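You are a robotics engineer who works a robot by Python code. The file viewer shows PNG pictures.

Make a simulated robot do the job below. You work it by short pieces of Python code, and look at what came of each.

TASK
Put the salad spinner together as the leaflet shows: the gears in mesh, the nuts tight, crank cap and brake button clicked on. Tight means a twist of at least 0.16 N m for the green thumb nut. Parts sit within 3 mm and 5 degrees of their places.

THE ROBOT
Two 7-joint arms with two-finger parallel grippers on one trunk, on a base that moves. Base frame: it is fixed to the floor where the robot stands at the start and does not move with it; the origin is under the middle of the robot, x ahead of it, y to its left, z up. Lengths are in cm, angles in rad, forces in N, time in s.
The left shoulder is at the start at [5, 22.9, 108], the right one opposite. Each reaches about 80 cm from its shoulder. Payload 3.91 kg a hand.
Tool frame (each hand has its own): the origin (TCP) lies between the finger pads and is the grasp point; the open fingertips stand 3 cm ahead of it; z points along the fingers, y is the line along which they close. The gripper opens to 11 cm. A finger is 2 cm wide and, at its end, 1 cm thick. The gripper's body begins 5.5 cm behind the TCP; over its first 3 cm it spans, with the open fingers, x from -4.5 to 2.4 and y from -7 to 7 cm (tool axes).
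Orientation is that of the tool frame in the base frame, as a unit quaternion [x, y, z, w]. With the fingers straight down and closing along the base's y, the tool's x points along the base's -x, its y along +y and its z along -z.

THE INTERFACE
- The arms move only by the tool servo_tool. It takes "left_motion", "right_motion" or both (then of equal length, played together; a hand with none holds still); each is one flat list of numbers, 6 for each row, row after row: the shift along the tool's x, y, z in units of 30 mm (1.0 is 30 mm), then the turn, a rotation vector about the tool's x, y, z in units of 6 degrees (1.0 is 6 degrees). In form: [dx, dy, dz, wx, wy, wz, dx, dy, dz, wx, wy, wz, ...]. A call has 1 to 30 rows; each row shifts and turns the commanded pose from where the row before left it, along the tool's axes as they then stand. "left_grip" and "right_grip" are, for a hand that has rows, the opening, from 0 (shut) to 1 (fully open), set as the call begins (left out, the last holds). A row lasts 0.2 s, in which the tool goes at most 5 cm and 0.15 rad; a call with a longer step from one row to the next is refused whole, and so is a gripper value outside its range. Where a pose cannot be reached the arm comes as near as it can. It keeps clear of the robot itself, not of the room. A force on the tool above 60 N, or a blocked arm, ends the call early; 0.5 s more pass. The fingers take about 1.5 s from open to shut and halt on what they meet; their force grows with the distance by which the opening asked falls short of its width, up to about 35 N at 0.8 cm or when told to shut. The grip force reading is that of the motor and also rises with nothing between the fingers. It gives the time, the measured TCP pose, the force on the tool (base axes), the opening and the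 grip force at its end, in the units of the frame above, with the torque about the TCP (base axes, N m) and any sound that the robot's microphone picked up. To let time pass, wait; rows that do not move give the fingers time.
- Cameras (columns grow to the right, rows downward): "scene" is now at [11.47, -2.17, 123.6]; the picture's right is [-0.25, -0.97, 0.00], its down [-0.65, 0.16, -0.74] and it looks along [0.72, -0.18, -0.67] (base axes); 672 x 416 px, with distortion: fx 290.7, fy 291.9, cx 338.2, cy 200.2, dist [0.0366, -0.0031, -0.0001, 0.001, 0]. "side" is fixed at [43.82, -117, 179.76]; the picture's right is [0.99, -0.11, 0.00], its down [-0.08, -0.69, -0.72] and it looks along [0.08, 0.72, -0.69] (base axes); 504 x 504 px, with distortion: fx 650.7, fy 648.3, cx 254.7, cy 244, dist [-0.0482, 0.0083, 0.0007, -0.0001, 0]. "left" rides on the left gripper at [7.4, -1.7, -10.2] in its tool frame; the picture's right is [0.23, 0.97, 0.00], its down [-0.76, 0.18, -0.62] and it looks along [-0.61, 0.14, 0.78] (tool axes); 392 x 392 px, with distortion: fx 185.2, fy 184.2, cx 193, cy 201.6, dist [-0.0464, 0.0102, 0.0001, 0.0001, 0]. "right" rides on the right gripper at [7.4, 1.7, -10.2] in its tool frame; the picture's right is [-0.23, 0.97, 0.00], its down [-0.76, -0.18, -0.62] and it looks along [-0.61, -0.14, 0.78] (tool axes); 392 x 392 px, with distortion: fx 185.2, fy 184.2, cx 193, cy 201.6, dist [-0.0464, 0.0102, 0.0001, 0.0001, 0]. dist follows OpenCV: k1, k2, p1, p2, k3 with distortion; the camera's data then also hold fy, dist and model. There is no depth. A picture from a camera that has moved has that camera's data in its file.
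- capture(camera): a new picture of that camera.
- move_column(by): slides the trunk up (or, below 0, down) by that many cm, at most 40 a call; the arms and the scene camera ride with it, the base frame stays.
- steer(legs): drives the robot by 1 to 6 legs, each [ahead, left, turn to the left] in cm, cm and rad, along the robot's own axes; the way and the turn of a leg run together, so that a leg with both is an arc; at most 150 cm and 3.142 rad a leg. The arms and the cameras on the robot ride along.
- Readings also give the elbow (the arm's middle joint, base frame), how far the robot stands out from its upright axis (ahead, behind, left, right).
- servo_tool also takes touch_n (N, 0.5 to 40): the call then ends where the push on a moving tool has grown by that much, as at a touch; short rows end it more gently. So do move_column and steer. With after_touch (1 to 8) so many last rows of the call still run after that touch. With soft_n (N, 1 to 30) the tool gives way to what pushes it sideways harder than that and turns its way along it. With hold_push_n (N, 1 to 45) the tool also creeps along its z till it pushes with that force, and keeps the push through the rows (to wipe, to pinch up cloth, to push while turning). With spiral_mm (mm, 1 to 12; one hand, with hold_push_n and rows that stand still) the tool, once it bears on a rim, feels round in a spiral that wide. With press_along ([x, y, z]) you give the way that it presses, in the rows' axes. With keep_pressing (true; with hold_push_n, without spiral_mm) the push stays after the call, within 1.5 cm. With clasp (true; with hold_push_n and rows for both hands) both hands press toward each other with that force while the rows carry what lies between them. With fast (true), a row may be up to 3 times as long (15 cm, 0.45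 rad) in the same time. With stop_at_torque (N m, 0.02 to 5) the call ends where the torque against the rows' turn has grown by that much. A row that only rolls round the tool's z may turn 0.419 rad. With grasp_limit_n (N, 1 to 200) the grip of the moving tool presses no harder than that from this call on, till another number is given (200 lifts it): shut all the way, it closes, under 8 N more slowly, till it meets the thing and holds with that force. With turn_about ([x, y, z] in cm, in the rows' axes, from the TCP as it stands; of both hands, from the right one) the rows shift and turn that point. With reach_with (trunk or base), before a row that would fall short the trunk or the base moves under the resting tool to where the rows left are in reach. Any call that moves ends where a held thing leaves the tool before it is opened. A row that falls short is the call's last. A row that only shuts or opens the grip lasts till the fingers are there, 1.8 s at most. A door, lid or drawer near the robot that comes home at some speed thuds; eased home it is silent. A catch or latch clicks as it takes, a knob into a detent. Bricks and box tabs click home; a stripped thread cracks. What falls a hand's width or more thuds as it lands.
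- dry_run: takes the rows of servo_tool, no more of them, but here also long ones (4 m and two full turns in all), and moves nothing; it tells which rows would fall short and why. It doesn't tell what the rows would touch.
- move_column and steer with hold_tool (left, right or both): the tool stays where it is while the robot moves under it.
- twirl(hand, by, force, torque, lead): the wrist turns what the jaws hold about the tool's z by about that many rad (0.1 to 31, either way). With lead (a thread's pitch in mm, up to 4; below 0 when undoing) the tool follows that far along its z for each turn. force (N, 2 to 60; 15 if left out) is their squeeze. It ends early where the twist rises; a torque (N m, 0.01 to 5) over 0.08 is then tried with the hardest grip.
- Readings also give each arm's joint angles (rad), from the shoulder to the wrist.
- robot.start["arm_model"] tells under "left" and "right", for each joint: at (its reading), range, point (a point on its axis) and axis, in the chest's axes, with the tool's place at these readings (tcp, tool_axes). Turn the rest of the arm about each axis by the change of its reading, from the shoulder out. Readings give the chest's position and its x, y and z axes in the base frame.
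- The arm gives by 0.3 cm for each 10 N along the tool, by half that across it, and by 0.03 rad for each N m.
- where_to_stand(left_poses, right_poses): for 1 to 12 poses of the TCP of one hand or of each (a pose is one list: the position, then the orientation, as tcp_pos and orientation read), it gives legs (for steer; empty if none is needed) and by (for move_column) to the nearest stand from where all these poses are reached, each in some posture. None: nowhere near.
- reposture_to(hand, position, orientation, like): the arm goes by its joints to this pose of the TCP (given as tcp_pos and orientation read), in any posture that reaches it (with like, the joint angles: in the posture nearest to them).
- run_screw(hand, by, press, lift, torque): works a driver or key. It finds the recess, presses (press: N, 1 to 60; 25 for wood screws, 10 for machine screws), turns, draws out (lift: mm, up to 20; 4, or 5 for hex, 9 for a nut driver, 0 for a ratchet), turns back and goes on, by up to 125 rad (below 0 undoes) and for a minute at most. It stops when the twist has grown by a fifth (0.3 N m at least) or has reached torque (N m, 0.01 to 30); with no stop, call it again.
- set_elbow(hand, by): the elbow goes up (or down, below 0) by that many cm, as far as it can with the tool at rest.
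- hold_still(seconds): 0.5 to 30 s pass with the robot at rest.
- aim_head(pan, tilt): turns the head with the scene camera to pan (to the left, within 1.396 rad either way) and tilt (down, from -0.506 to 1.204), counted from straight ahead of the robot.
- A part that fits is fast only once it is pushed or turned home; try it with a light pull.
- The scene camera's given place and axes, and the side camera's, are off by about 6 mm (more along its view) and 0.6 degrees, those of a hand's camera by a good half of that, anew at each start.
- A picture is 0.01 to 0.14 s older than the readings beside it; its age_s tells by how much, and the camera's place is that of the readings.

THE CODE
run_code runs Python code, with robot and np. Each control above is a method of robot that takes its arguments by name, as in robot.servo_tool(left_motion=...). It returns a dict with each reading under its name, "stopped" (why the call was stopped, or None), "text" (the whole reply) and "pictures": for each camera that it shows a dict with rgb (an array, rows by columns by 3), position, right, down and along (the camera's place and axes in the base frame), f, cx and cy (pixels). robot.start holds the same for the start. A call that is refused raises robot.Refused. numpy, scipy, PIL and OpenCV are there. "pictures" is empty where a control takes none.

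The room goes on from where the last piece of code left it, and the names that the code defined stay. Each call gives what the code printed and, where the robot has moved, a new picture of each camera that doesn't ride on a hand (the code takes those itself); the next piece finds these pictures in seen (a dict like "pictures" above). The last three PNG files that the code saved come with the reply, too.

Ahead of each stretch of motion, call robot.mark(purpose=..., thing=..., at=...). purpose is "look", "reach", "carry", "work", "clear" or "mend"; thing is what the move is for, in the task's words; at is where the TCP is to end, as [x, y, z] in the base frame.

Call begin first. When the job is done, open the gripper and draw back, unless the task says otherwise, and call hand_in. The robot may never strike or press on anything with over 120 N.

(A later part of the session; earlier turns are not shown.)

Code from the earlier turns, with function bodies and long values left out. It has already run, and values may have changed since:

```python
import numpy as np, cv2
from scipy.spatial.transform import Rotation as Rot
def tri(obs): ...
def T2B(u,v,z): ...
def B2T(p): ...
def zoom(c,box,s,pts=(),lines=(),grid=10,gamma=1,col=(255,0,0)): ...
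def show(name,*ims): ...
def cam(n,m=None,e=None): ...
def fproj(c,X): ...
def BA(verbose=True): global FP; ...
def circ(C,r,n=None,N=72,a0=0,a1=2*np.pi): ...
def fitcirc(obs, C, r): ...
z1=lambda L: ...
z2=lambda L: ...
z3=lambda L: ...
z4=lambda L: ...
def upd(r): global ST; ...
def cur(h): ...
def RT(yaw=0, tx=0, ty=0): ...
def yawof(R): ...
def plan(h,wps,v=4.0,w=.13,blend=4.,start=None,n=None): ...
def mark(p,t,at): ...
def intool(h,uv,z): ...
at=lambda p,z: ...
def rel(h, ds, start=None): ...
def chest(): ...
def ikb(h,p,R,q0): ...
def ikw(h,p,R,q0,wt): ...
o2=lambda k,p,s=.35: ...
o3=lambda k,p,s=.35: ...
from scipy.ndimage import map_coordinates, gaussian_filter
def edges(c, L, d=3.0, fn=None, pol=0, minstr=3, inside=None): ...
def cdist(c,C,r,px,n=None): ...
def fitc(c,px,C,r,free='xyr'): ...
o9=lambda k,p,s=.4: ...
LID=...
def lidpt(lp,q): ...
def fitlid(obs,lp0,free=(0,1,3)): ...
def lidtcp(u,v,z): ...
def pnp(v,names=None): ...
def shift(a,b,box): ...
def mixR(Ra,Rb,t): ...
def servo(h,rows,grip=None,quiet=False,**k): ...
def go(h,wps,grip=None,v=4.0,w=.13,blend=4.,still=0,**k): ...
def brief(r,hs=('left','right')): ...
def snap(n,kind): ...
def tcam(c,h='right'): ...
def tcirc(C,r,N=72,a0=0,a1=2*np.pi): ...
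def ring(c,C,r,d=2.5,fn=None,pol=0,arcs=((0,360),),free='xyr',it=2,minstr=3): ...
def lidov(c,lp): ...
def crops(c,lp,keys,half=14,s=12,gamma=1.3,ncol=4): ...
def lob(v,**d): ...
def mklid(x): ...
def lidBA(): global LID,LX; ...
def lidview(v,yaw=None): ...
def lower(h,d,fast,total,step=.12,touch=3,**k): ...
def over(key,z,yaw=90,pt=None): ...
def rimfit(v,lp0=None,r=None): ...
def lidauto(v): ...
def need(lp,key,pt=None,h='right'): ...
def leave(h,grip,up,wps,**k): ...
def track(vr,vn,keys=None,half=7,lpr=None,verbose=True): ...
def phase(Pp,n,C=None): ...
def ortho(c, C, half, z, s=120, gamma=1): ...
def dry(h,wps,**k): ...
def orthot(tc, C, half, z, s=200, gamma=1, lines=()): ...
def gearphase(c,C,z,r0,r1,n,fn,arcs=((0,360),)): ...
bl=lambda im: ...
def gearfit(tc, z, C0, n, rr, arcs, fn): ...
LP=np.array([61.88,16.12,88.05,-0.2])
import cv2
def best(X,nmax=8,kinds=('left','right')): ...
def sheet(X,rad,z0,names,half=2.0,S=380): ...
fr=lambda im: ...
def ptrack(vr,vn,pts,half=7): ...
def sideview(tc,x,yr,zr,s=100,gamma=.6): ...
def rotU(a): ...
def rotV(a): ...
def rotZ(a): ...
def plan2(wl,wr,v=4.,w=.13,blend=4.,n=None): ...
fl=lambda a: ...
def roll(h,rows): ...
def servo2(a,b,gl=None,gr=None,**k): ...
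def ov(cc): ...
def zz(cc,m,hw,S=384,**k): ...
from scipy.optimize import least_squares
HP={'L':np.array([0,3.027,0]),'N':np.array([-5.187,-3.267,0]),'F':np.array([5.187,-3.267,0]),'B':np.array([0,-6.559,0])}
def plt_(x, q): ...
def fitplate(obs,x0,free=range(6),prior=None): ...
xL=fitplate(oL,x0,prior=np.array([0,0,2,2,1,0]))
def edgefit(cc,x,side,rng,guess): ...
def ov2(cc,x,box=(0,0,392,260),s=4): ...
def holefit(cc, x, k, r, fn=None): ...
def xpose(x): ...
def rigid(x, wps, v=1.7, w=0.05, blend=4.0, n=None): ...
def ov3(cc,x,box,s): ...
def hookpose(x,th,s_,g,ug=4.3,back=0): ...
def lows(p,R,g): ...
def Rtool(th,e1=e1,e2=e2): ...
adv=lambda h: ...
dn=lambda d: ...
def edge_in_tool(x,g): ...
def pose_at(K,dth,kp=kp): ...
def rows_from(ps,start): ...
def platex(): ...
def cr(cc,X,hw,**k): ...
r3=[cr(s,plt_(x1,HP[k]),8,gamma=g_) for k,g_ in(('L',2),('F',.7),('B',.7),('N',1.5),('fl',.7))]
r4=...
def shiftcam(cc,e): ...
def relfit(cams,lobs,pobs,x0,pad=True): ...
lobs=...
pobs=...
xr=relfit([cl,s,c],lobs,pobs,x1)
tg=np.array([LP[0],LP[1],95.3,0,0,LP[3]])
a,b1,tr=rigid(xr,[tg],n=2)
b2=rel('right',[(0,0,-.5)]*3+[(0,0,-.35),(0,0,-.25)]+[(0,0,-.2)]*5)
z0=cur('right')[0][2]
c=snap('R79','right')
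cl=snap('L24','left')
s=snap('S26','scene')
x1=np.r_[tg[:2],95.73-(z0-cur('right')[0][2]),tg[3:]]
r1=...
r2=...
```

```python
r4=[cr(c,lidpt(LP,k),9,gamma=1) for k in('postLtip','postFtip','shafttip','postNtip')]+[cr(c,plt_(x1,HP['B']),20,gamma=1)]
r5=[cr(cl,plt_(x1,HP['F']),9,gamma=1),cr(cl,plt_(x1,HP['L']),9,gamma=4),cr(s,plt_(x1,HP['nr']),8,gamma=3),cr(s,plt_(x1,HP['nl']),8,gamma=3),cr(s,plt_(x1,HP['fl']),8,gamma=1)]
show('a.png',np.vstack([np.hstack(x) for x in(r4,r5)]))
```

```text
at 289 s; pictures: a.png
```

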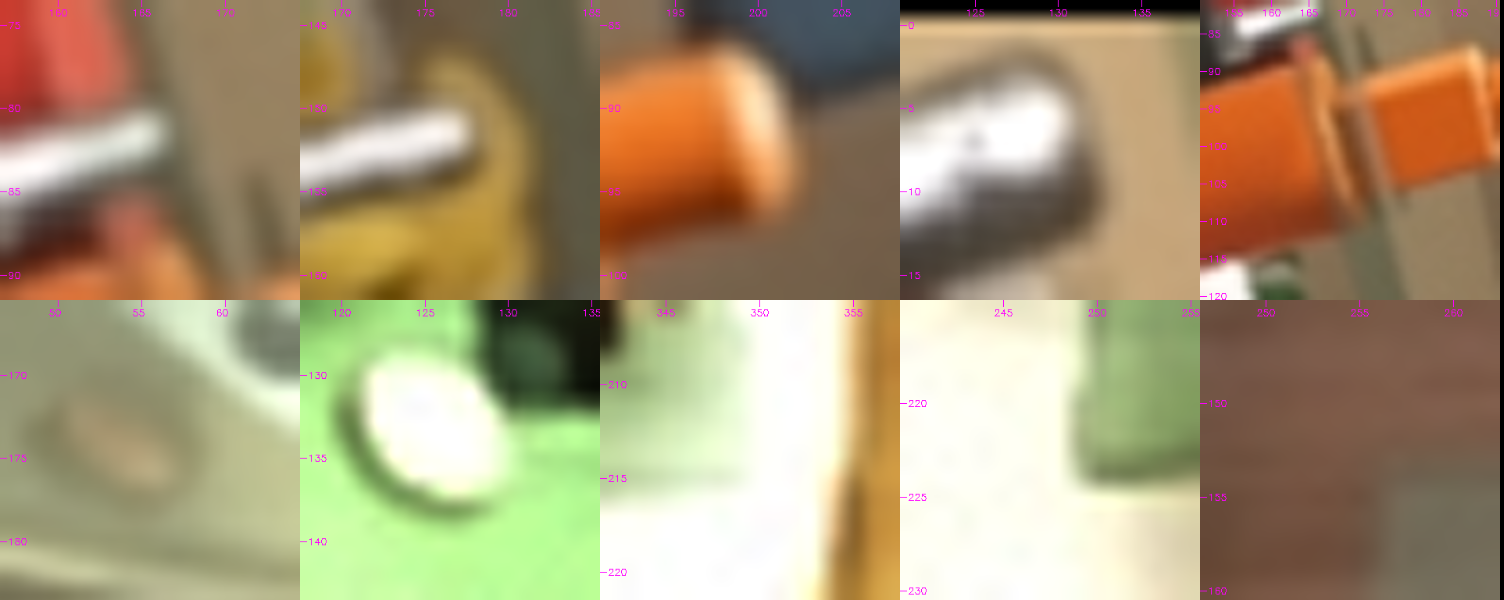

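```python
LID['shoulder']=(0,LID['pinO'][1],4.72)
lobs=[(0,'postNtip',(34.4,26.6),1),(0,'postLtip',(131.0,129.0),1),(0,'postFtip',(63.3,167.9),1),(0,'pinBtip',(66.0,107.8),1),
(1,'postNtip',(310.4,217.6),1),(1,'postLtip',(263.1,191.4),1),(1,'postFtip',(307.0,162.6),1),(1,'shafttip',(331.2,169.4),1),
(2,'postLtip',(166.3,82.0),1),(2,'postFtip',(178.0,151.7),1),(2,'shafttip',(199.8,91.2),1),(2,'postNtip',(131.0,6.7),.7)]
pobs=[(0,'L',(125.5,133.0),1),(0,'F',(53.5,174.1),1),(1,'L',(262.1,184.5),1),(1,'F',(307.2,155.8),.7),(1,'N',(310.0,211.0),.5),(1,'fl',(255.7,152.8),.6),(1,'nl',(248.8,224.2),.6),(1,'nr',(349.6,215.0),.5),(2,'B',(174.3,96.7),1)]
xr=relfit([cl,s,c],lobs,pobs,x1)
# hole sizes from the sharp early picture
c17=cam('L17')
for k,r0 in(('B',.78),('N',.42),('L',.42)):
    a=np.linspace(0,2*np.pi,60);ims=[]
    ls=[fproj(c17,plt_(xL,HP[k]+np.c_[r0*np.cos(a),r0*np.sin(a),0*a+dz])) for dz in(-.17,.17)]
    m=fproj(c17,plt_(xL,HP[k]));globals()['im'+k]=zz(c17,m,16 if k!='L' else 9,S=480,gamma=2,lines=ls,col=(0,0,255))
show('a.png',imB,imN,imL)
```

```text
plate [61.77 16.04 93.09 -0.05  0.1  -0.29] shaft dh -0.02 cam shifts [[0.15, -0.02, -0.11], [0.07, -0.05, 0.09], [0.09, -0.19, -0.02]]
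res [-0.2  0.1  0.1 -0.3 -0.1 -0.2  0.5 -0.1 -0.1 -0.3  0.2 -0.1 -0.  -0.3  0.1  0.4 -0.  -0.1 -0.   0.   0.2  0.1  0.   0.  -0.1  0.1 -0.1  0.2 -0.4
  0.1 -0.3 -0.2  0.  -0.   0.2  0.5 -0.1 -0.   0.5  0.1 -0.1 -0.1]
sd [0.03 0.02 0.05 0.44 0.43 0.25]
L need [ 0.1   0.08 -5.04]
N need [ 0.11  0.07 -5.05]
F need [ 0.11  0.09 -5.04]
B need [ 0.12  0.08 -5.05]
at 289 s; pictures: a.png
```

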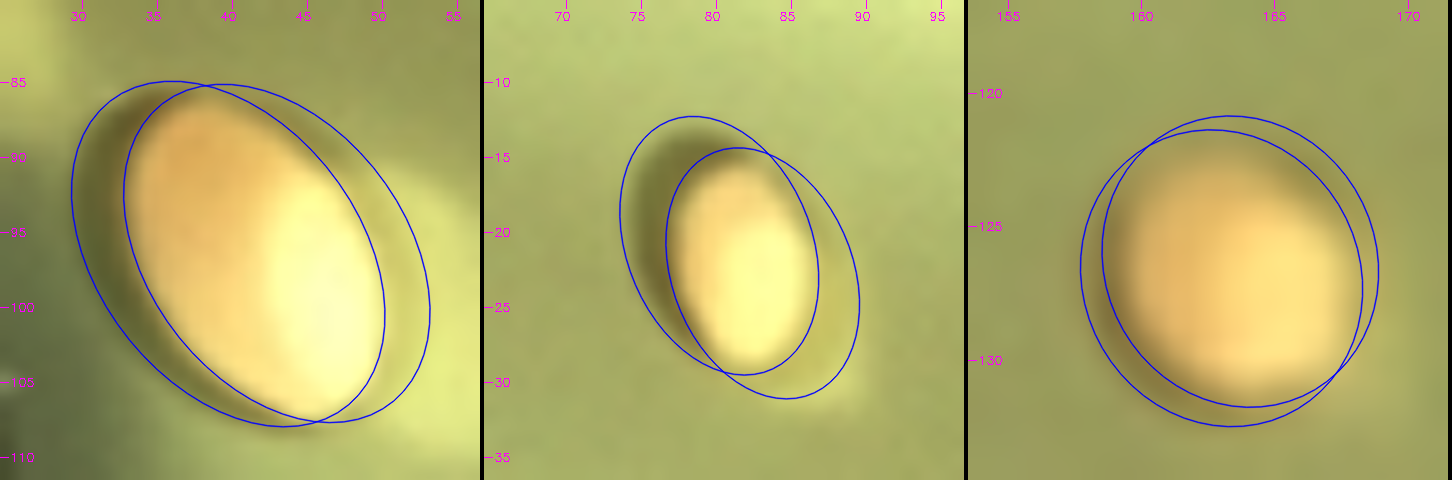

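```python
b=rel('right',[(.06,.045,0),(.06,.04,0)]+[(0,0,-.15)]*21)
z0=cur('right')[0][2]
r=servo('right',b,touch_n=2.5);print('down',z0-cur('right')[0][2])
c=snap('R80','right');cl=snap('L25','left');s=snap('S27','scene')
x1=np.r_[tg[:2],93.09-(z0-cur('right')[0][2]),tg[3:]]
r1=[cr(cl,lidpt(LP,k),14,gamma=2) for k in('postNtip','postLtip','postFtip')]+[cr(cl,plt_(x1,HP[k]),12,gamma=4) for k in('N','fl')]
r2=[cr(s,lidpt(LP,k),10,gamma=1.5) for k in('postNtip','postLtip','postFtip')]+[cr(s,plt_(x1,HP['B']),10,gamma=1.5),cr(s,lidpt(LP,'shafttip'),8)]
show('a.png',np.vstack([np.hstack(x) for x in(r1,r2)]));show('b.png',zoom(c,(100,0,300,220),4,grid=20),ov3(cl,x1,(0,0,220,220),4))
```

```text
right uvz [67.16  6.15 93.11] yaw -2.3 zdir [0.041 0.999] F [ 1.1 -0.5  1.2] T [ 0.03  0.05 -0.01] w 0.34 gf 35.1 q [ 0.53  0.74 -0.66  1.79  2.33 -0.89  0.24]
  t 290.9 ["stopped in row 5 (right hand): the force on the tool changed by as much as was asked; the commanded pose now lies on the row's line, as far along as the tool got"]
  est [67.16  6.15 93.11] meas-pred [ 0.07 -0.02  3.35]
down -0.20000000000000284
at 291 s; pictures: scene, side, a.png, b.png
```

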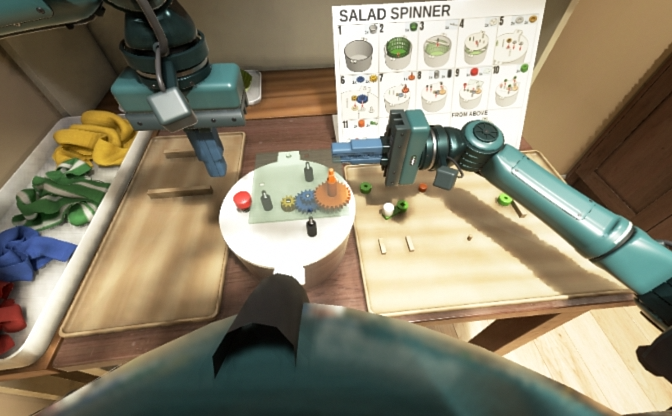

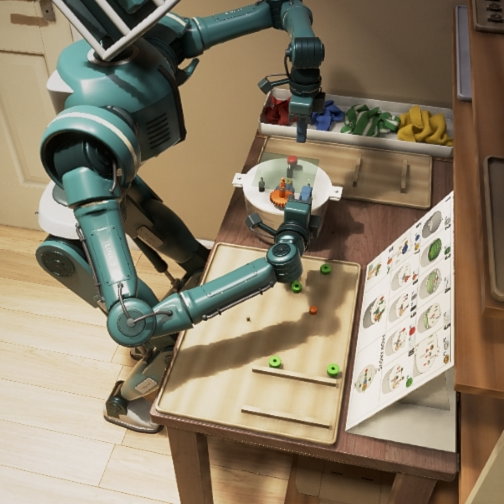

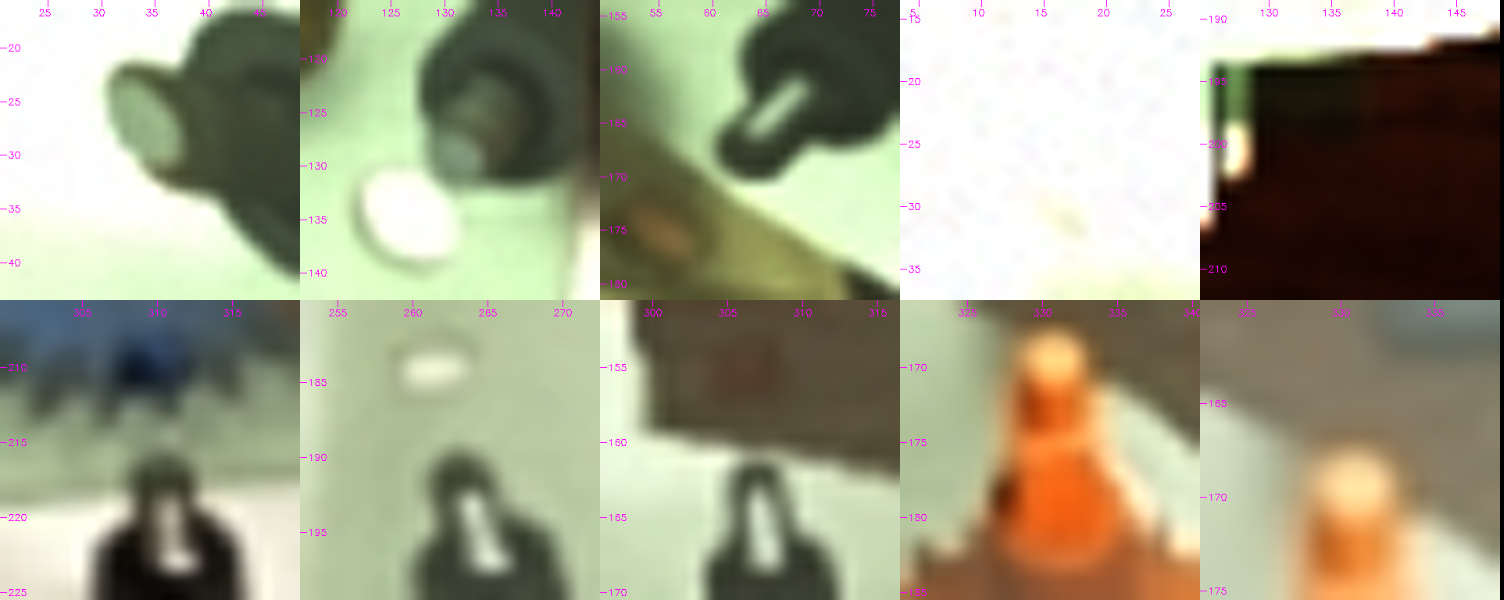

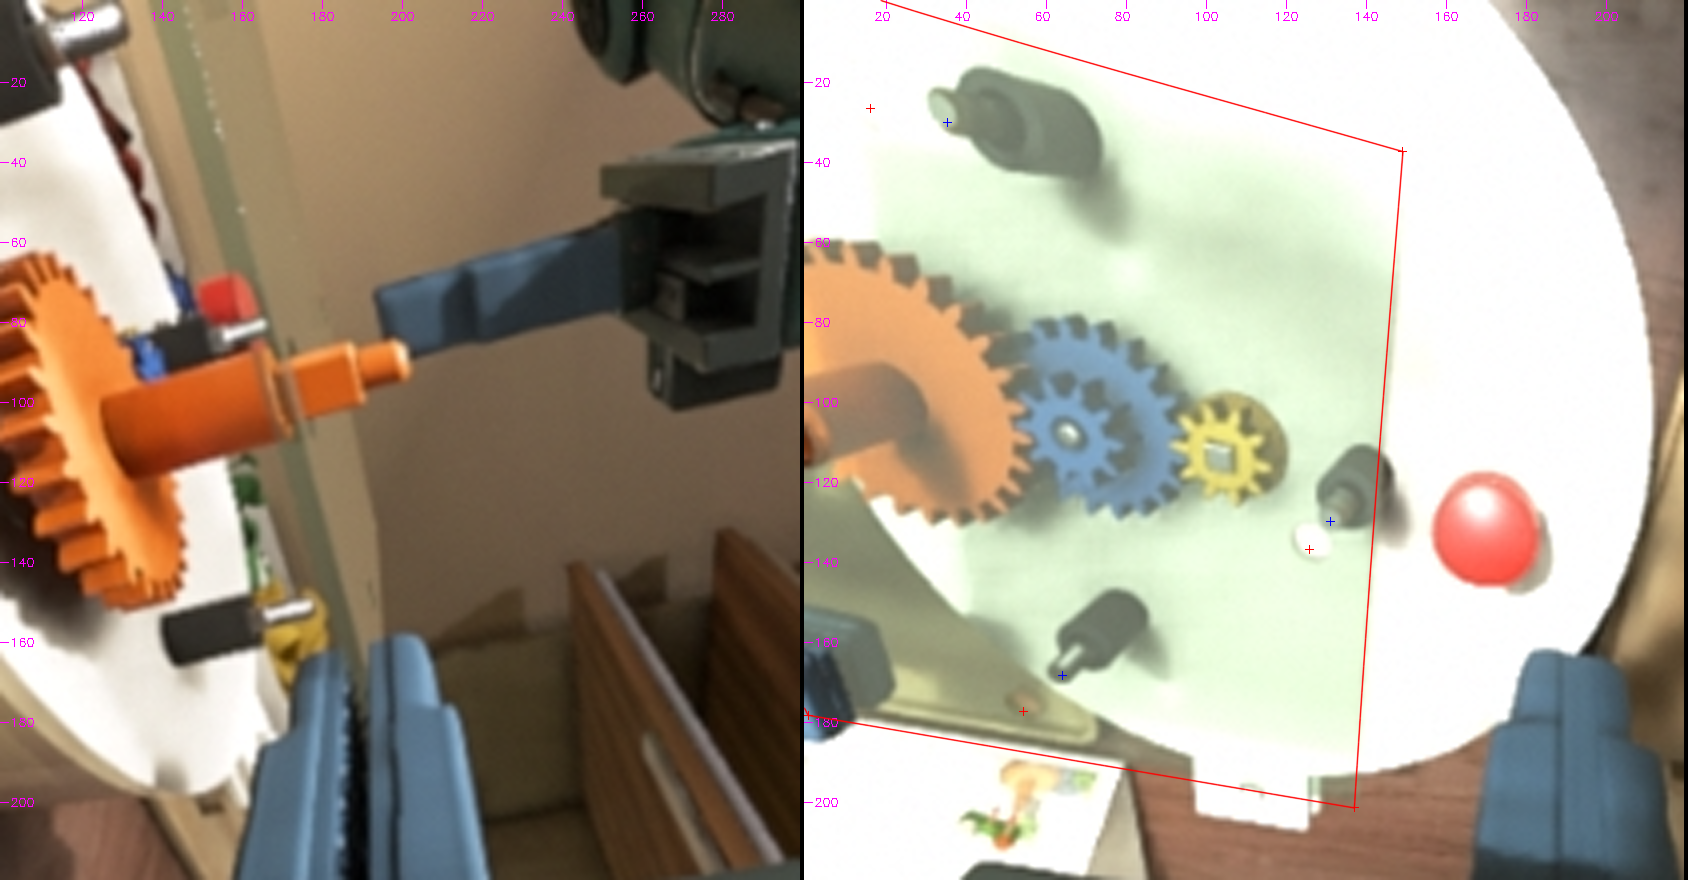

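```python
ims=[zoom(cam(n),(150,75,195,120),11,grid=5,gamma=.8) for n in('R79','R80')]
ims2=[zoom(cam(n),(319,165,345,200),14,grid=5,gamma=1) for n in('S25','S26','S27')]
show('a.png',*ims);show('b.png',*ims2)
```

```text
at 291 s; pictures: a.png, b.png
```

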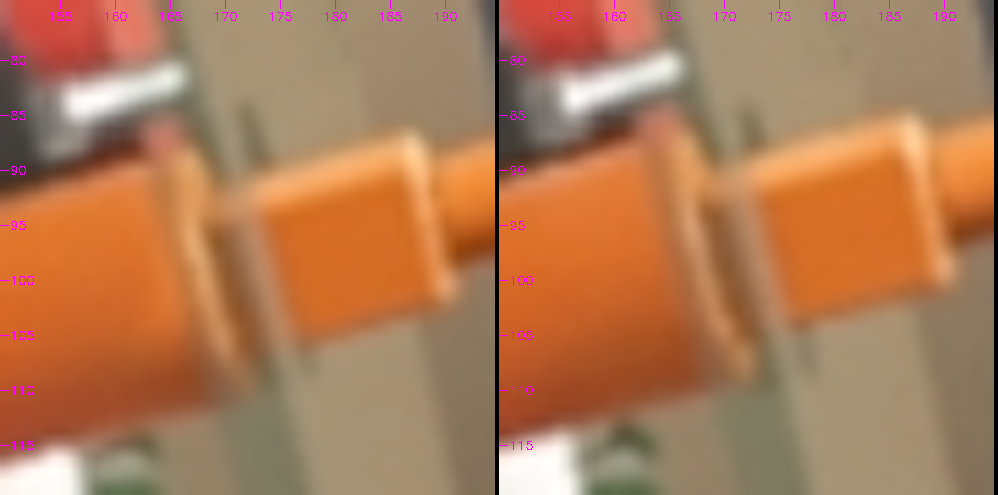

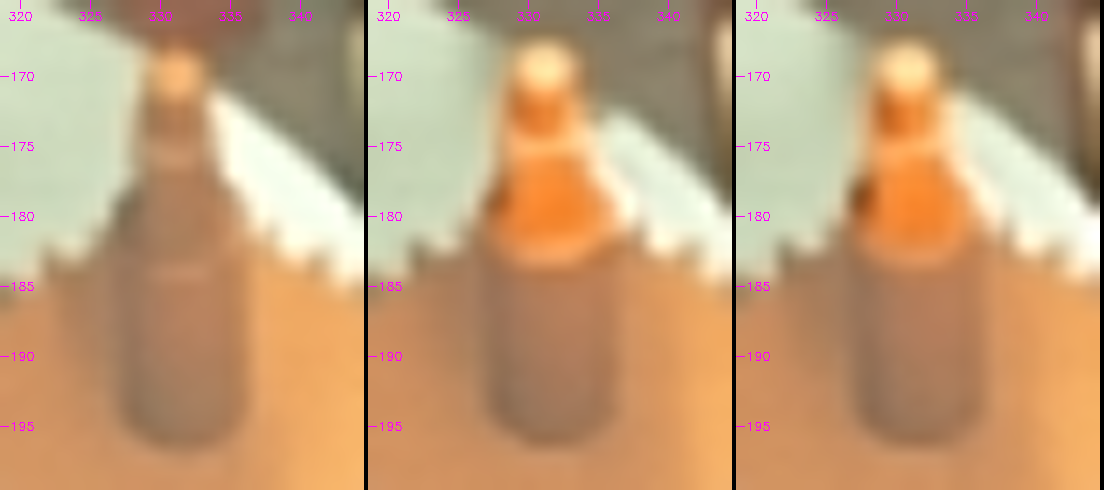

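```python
ang=np.radians(np.arange(0,8)*51.4);off=np.vstack([[0,0],.055*np.c_[np.cos(ang),np.sin(ang)][:7],[0,0]]);dd=np.diff(off,axis=0)
ds=[(-.055,-.055,0),(0,0,-.12),(0,0,-.1)]+[(d_[0],d_[1],-.035) for d_ in dd]+[(0,0,-.15)]*18
z0=cur('right')[0][2]
r=servo('right',rel('right',ds),touch_n=3.5);print('down',z0-cur('right')[0][2])
c=snap('R81','right');cl=snap('L26','left');s=snap('S28','scene')
x1=np.r_[tg[:2],cur('right')[0][2]+.05,tg[3:]]
r1=[cr(cl,lidpt(LP,k),14,gamma=2) for k in('postNtip','postLtip','postFtip')]+[cr(cl,plt_(x1,HP[k]),12,gamma=4) for k in('N','fl')]
r2=[cr(s,lidpt(LP,k),10,gamma=1.5) for k in('postNtip','postLtip','postFtip')]+[cr(s,plt_(x1,HP['B']),10,gamma=1.5),cr(s,lidpt(LP,'shafttip'),8)]
show('a.png',np.vstack([np.hstack(x) for x in(r1,r2)]));show('b.png',zoom(c,(100,0,300,220),4,grid=20),ov3(cl,x1,(0,0,220,220),4))
```

```text
right uvz [67.25  6.09 92.84] yaw -2.3 zdir [0.041 0.999] F [-0.4  1.1  2. ] T [0.09 0.12 0.03] w 0.34 gf 34.5 q [ 0.53  0.74 -0.66  1.79  2.33 -0.9   0.24]
  t 292.8 ["stopped in row 7 (right hand): the force on the tool changed by as much as was asked; the commanded pose now lies on the row's line, as far along as the tool got"]
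  est [67.25  6.09 92.84] meas-pred [ 0.15 -0.01  2.93]
down 0.269999999999996
at 293 s; pictures: scene, side, a.png, b.png
```

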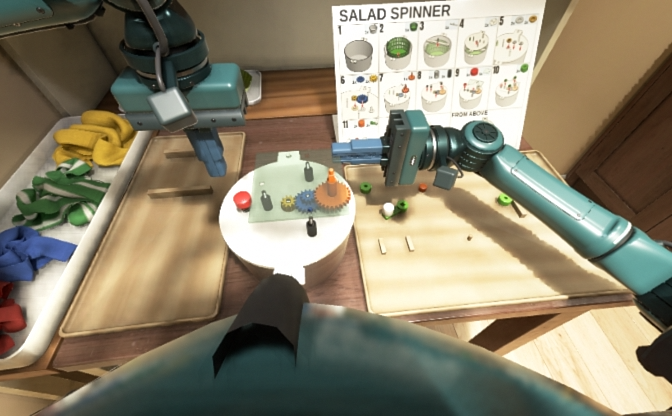

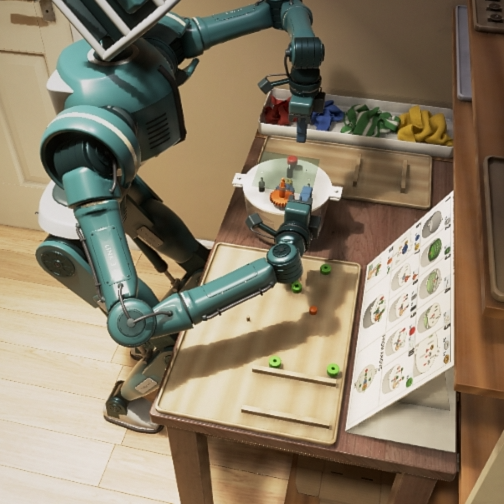

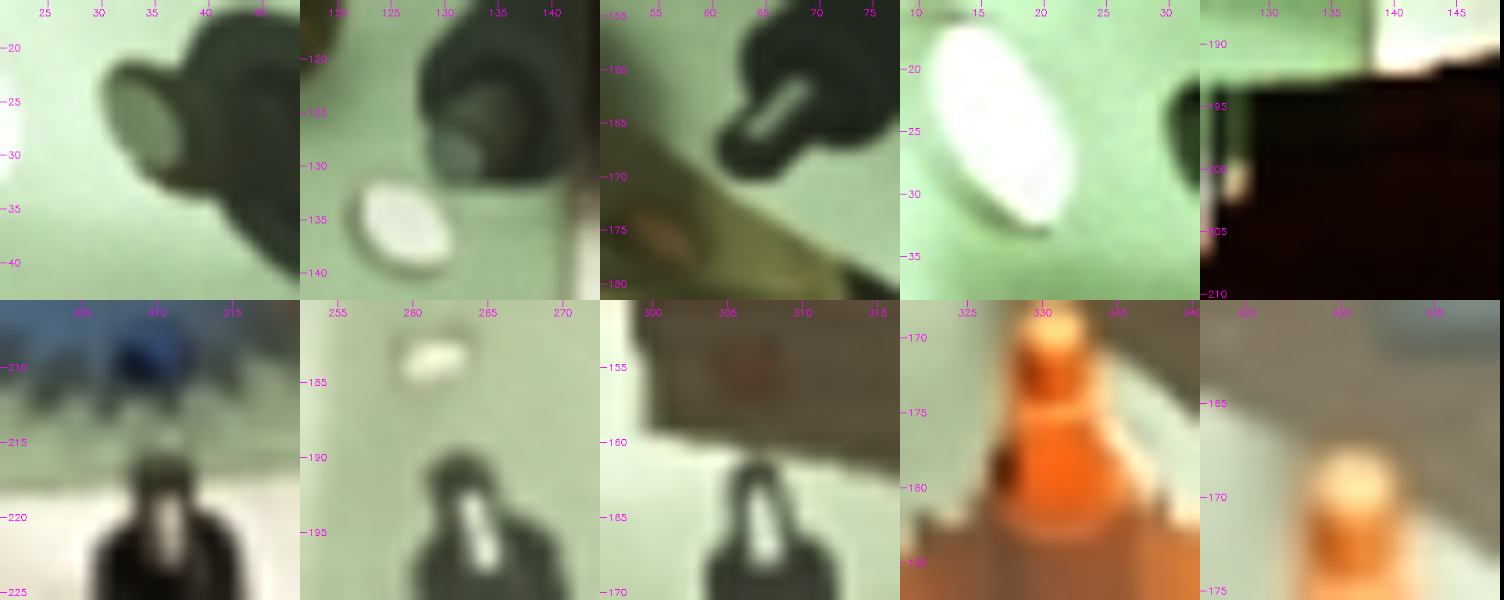

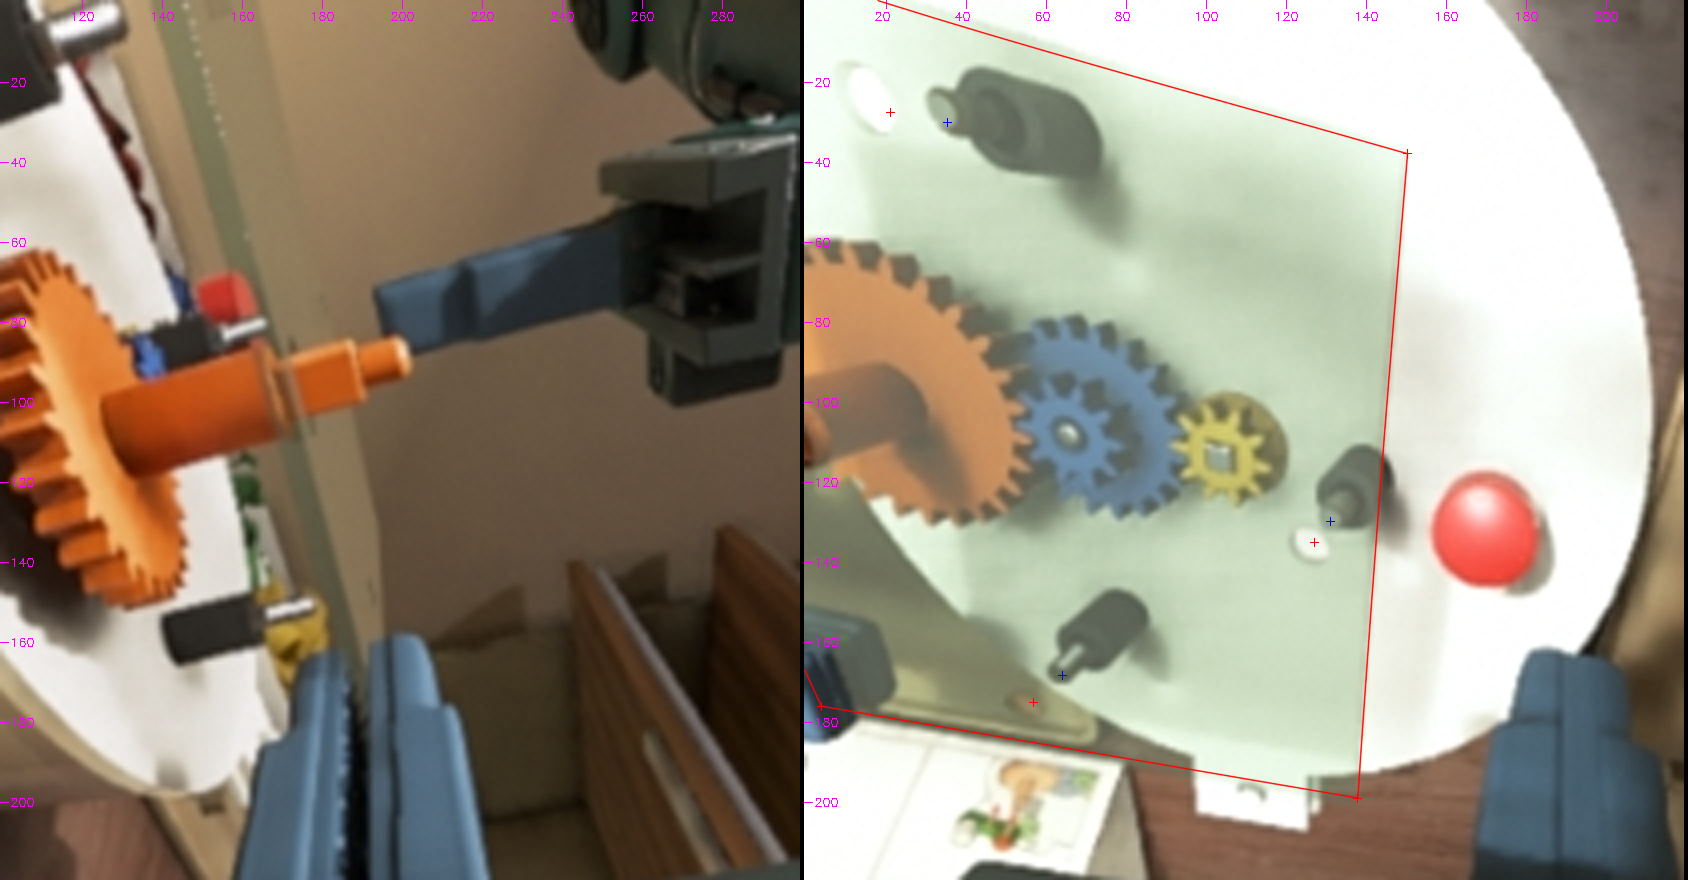

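```python
def resamp(n,org,ax,ar,br,s=12,gamma=1,stretch=True):
    ax=np.array(ax,float);ax/=np.linalg.norm(ax);nb=np.array([-ax[1],ax[0]])
    A,B_=np.meshgrid(np.arange(*ar,1/s),np.arange(*br,1/s));q=(np.array(org)+A[...,None]*ax+B_[...,None]*nb).astype(np.float32)
    im=cv2.remap(cam(n)['rgb'],q[...,0],q[...,1],cv2.INTER_CUBIC).astype(float)
    if stretch: lo,hi=np.percentile(im,[1,99]);im=np.clip((im-lo)/(hi-lo),0,1)*255
    im=np.ascontiguousarray(im.astype(np.uint8))
    for b_ in range(int(br[0])//2*2,int(br[1]),2): y=int((b_-br[0])*s);cv2.line(im,(0,y),(10,y),(255,0,255),1);cv2.putText(im,str(b_),(12,y+4),0,.4,(255,0,255),1)
    return im
ims=[resamp(n,(172.8,97.2),(1,-.28),(-10,8),(-17,17),s=20) for n in('R78','R79','R80','R81')]
show('a.png',*ims)
for n in('R79','R80','R81'):
    img=cam(n)['rgb'].astype(float);o=img[...,0]-img[...,2];ax=np.array([1,-.28]);ax/=np.linalg.norm(ax);nb=np.array([-ax[1],ax[0]]);res=[]
    for a_ in(-40,-34,-28,-22,-16,-11):
        t=np.arange(-18,18,.05);q=np.array([172.8,97.2])+a_*ax+t[:,None]*nb;G=np.array([np.gradient(map_coordinates(gaussian_filter(img[...,i],.5),q.T[::-1],order=3)) for i in range(3)]);g_=np.linalg.norm(G,axis=0)
        m1=(t>-14)&(t<-8);m2=(t>8)&(t<15);res.append((a_,round(t[m1][g_[m1].argmax()],2),round(t[m2][g_[m2].argmax()],2)))
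    print(n,[(a_,float(x),float(y),round(float(x+y)/2,2)) for a_,x,y in res])
```

```text
R79 [(-40, -9.75, 12.2, 1.22), (-34, -10.5, 12.6, 1.05), (-28, -10.65, 12.8, 1.08), (-22, -10.65, 12.65, 1.0), (-16, -10.7, 14.6, 1.95), (-11, -10.75, 12.55, 0.9)]
R80 [(-40, -11.15, 11.0, -0.08), (-34, -12.0, 11.4, -0.3), (-28, -12.2, 11.25, -0.47), (-22, -12.2, 11.25, -0.47), (-16, -12.45, 14.4, 0.98), (-11, -12.4, 11.25, -0.58)]
R81 [(-40, -11.85, 10.8, -0.52), (-34, -12.5, 10.95, -0.78), (-28, -12.7, 10.85, -0.92), (-22, -12.75, 10.85, -0.95), (-16, -12.95, 14.3, 0.68), (-11, -13.1, 10.65, -1.22)]
at 293 s; pictures: a.png
```

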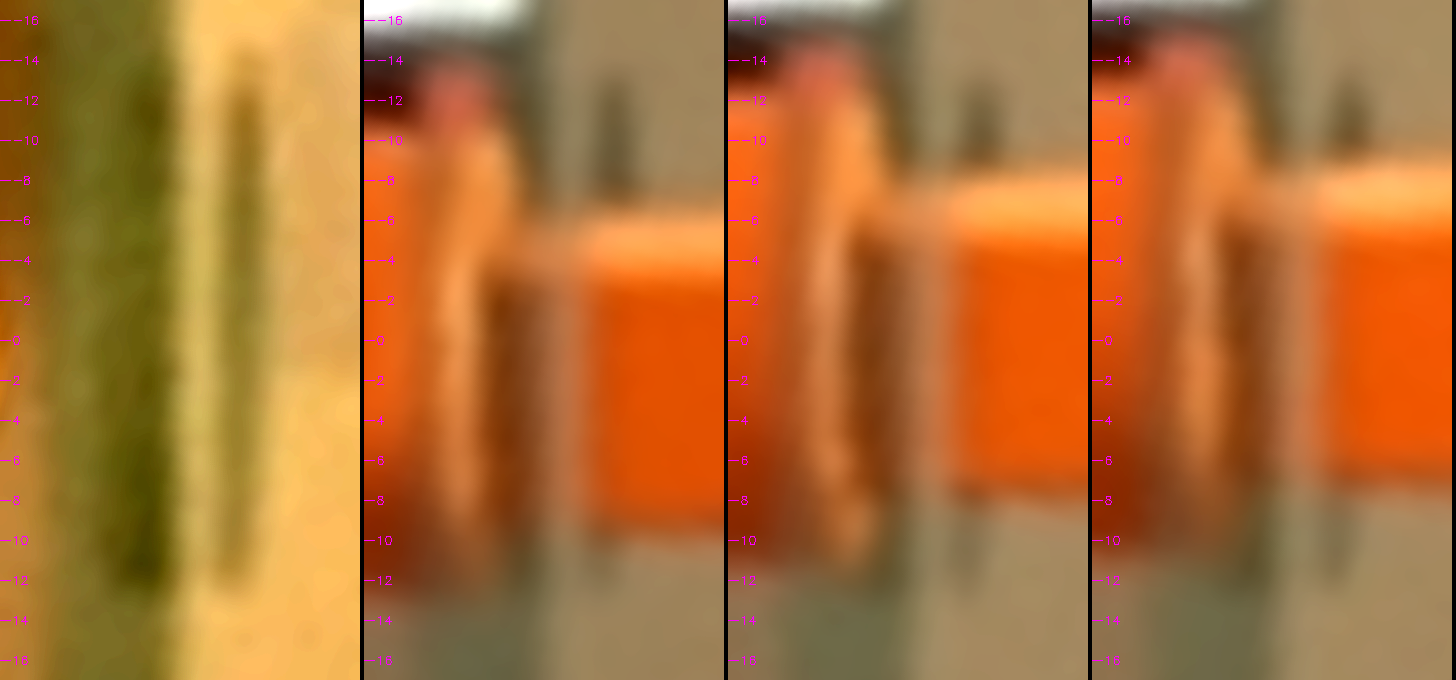

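```python
r=servo('right',rel('right',[(0,0,.15),(-.06,-.075,.15)]))
c=snap('R82','right');cl=snap('L27','left');s=snap('S29','scene')
def shaftoff(n):
    img=cam(n)['rgb'].astype(float);ax=np.array([1,-.28]);ax/=np.linalg.norm(ax);nb=np.array([-ax[1],ax[0]]);res=[]
    for a_ in(-34,-28,-22):
        t=np.arange(-18,18,.05);q=np.array([172.8,97.2])+a_*ax+t[:,None]*nb;G=np.array([np.gradient(map_coordinates(gaussian_filter(img[...,i],.5),q.T[::-1],order=3)) for i in range(3)]);g_=np.linalg.norm(G,axis=0)
        m1=(t>-15)&(t<-8);m2=(t>8)&(t<15);res.append((t[m1][g_[m1].argmax()]+t[m2][g_[m2].argmax()])/2)
    return np.mean(res)-.2+.3
def blob(n,uv,rad,ch=lambda im:im[...,0]):
    img=ch(cam(n)['rgb'].astype(float));uv=np.array(uv,float)
    for _ in range(5):
        yy,xx=np.mgrid[-rad:rad+.01:.2,-rad:rad+.01:.2];m=xx**2+yy**2<rad**2;v_=map_coordinates(img,[yy+uv[1],xx+uv[0]],order=3);th=(np.percentile(v_[m],30)+v_[m].max())/2;w=np.clip(v_-th,0,None)*m;uv=uv+[(w*xx).sum()/w.sum(),(w*yy).sum()/w.sum()]
    return uv
for rn,ln,sn in(('R79','L24','S26'),('R80','L25','S27'),('R81','L26','S28'),('R82','L27','S29')):
    a=blob(ln,(126,134.5),7);b=blob(sn,(261.6,184),4);tip=blob(sn,(331,169.3),3.5)
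    X=B2T(tri([(cam(ln),a),(cam(sn),b)])[0])
    print(rn,'shaft px off %.2f'%shaftoff(rn),'L left',a.round(2),'L scene',b.round(2),'tip scene',tip.round(2),'L 3d',X.round(3))
show('b.png',*[zoom(cam(n),(319,165,345,200),14,grid=5,gamma=1) for n in('S26','S27','S28','S29')])
```

```text
right uvz [67.15  6.06 92.97] yaw -2.4 zdir [0.042 0.999] F [0.6 0.5 0.6] T [-0.03 -0.    0.02] w 0.34 gf 34.9 q [ 0.53  0.74 -0.66  1.79  2.33 -0.9   0.24]
  t 293.5 []
  est [67.18  6.03 93.09] meas-pred [-0.04  0.05 -0.17]
R79 shaft px off 1.14 L left [125.59 133.12] L scene [262.17 184.57] tip scene [331.32 170.38] L 3d [61.719 19.053 93.006]
R80 shaft px off -0.32 L left [126.77 134.57] L scene [261.42 184.16] tip scene [331.36 170.8 ] L 3d [61.804 19.156 93.009]
R81 shaft px off -0.78 L left [126.49 135.55] L scene [261.52 183.46] tip scene [331.16 170.41] L 3d [61.88  19.139 93.049]
R82 shaft px off -1.12 L left [126.48 135.31] L scene [261.66 183.5 ] tip scene [331.24 170.31] L 3d [61.874 19.126 93.039]
at 294 s; pictures: scene, side, b.png
```

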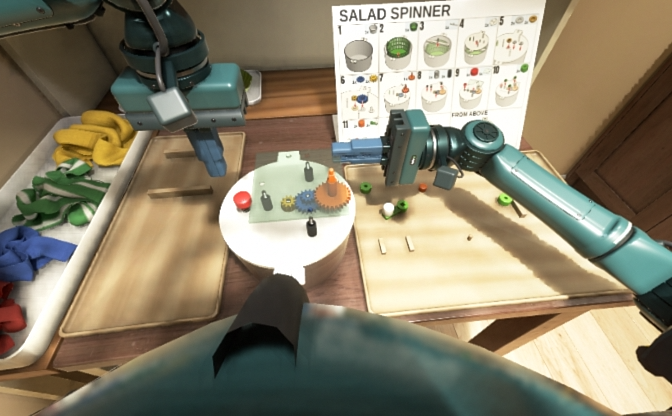

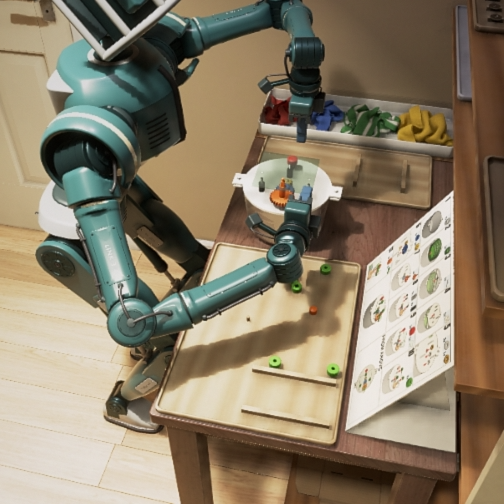

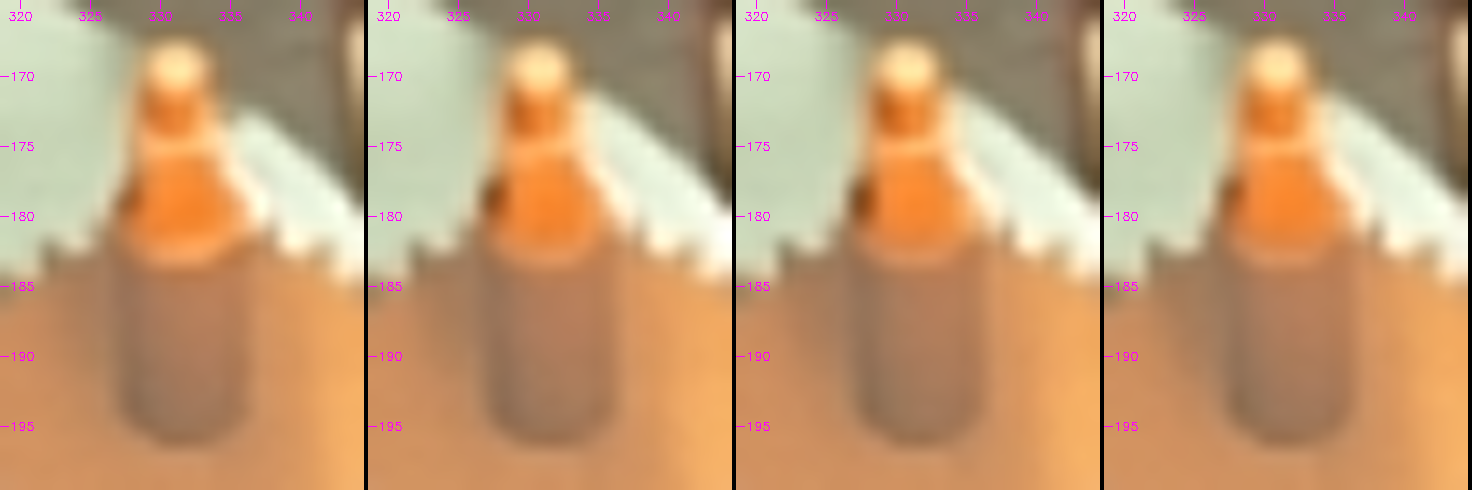

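```python
def check(rn,ln,sn):
    snap(rn,'right');snap(ln,'left');snap(sn,'scene')
    a=blob(ln,(126,134.5),7);b=blob(sn,(261.6,184),4)
    X=B2T(tri([(cam(ln),a),(cam(sn),b)])[0]);print(rn,'shaft px off %.2f'%shaftoff(rn),'L left',a.round(2),'L scene',b.round(2),'L 3d',X.round(3))
r=servo('right',rel('right',[(-.08,-.04,.08),(0,0,0)]))
check('R83','L28','S30')
```

```text
right uvz [67.07  6.08 92.96] yaw -2.4 zdir [0.042 0.999] F [-0.2 -0.4 -0.5] T [-0.04 -0.07  0.  ] w 0.34 gf 35.1 q [ 0.53  0.74 -0.65  1.8   2.33 -0.89  0.24]
  t 294.2 []
  est [67.09  6.01 93.11] meas-pred [-0.03  0.09 -0.21]
R83 shaft px off 0.23 L left [125.95 134.16] L scene [261.59 183.72] L 3d [61.748 19.11  93.139]
at 294 s; pictures: scene, side
```

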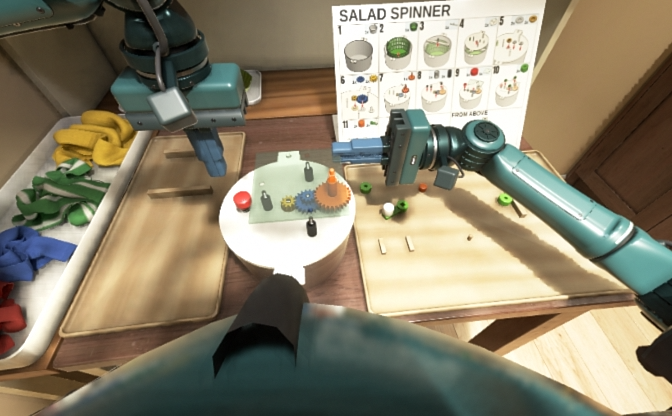

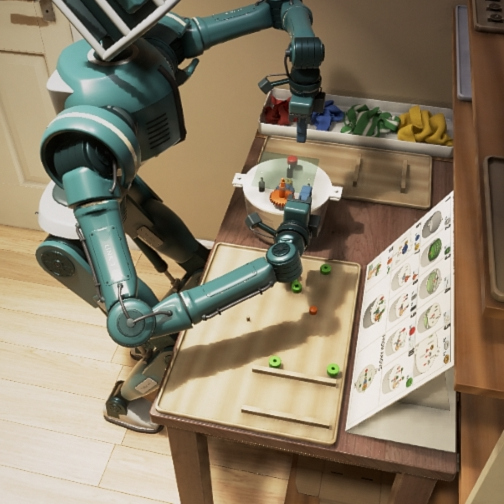

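```python
z0=cur('right')[0][2]
r=servo('right',rel('right',[(0,0,-.12)]*5+[(0,0,-.16)]*16),touch_n=3);print('down',z0-cur('right')[0][2])
c=snap('R84','right');cl=snap('L29','left');s=snap('S31','scene')
print(shaftoff('R84'))
x1=np.r_[tg[:2],cur('right')[0][2]+.05,tg[3:]]
r1=[cr(cl,lidpt(LP,k),14,gamma=2) for k in('postNtip','postLtip','postFtip')]+[cr(cl,plt_(x1,HP[k]),12,gamma=4) for k in('N','fl')]
r2=[cr(s,lidpt(LP,k),10,gamma=1.5) for k in('postNtip','postLtip','postFtip')]+[cr(s,plt_(x1,HP['B']),10,gamma=1.5),cr(s,lidpt(LP,'shafttip'),8)]
show('a.png',np.vstack([np.hstack(x) for x in(r1,r2)]));show('b.png',zoom(c,(100,0,300,220),4,grid=20),ov3(cl,x1,(0,0,220,220),4))
```

```text
right uvz [67.04  6.06 92.92] yaw -2.4 zdir [0.042 0.999] F [-0.4  0.6 -0.2] T [-0.01  0.01 -0.01] w 0.34 gf 34.7 q [ 0.52  0.74 -0.65  1.79  2.33 -0.9   0.24]
  t 295.6 ["stopped in row 4 (right hand): the force on the tool changed by as much as was asked; the commanded pose now lies on the row's line, as far along as the tool got"]
  est [67.04  6.06 92.92] meas-pred [-0.04  0.04  2.97]
down 0.03999999999999204
0.3416666666669259
at 296 s; pictures: scene, side, a.png, b.png
```

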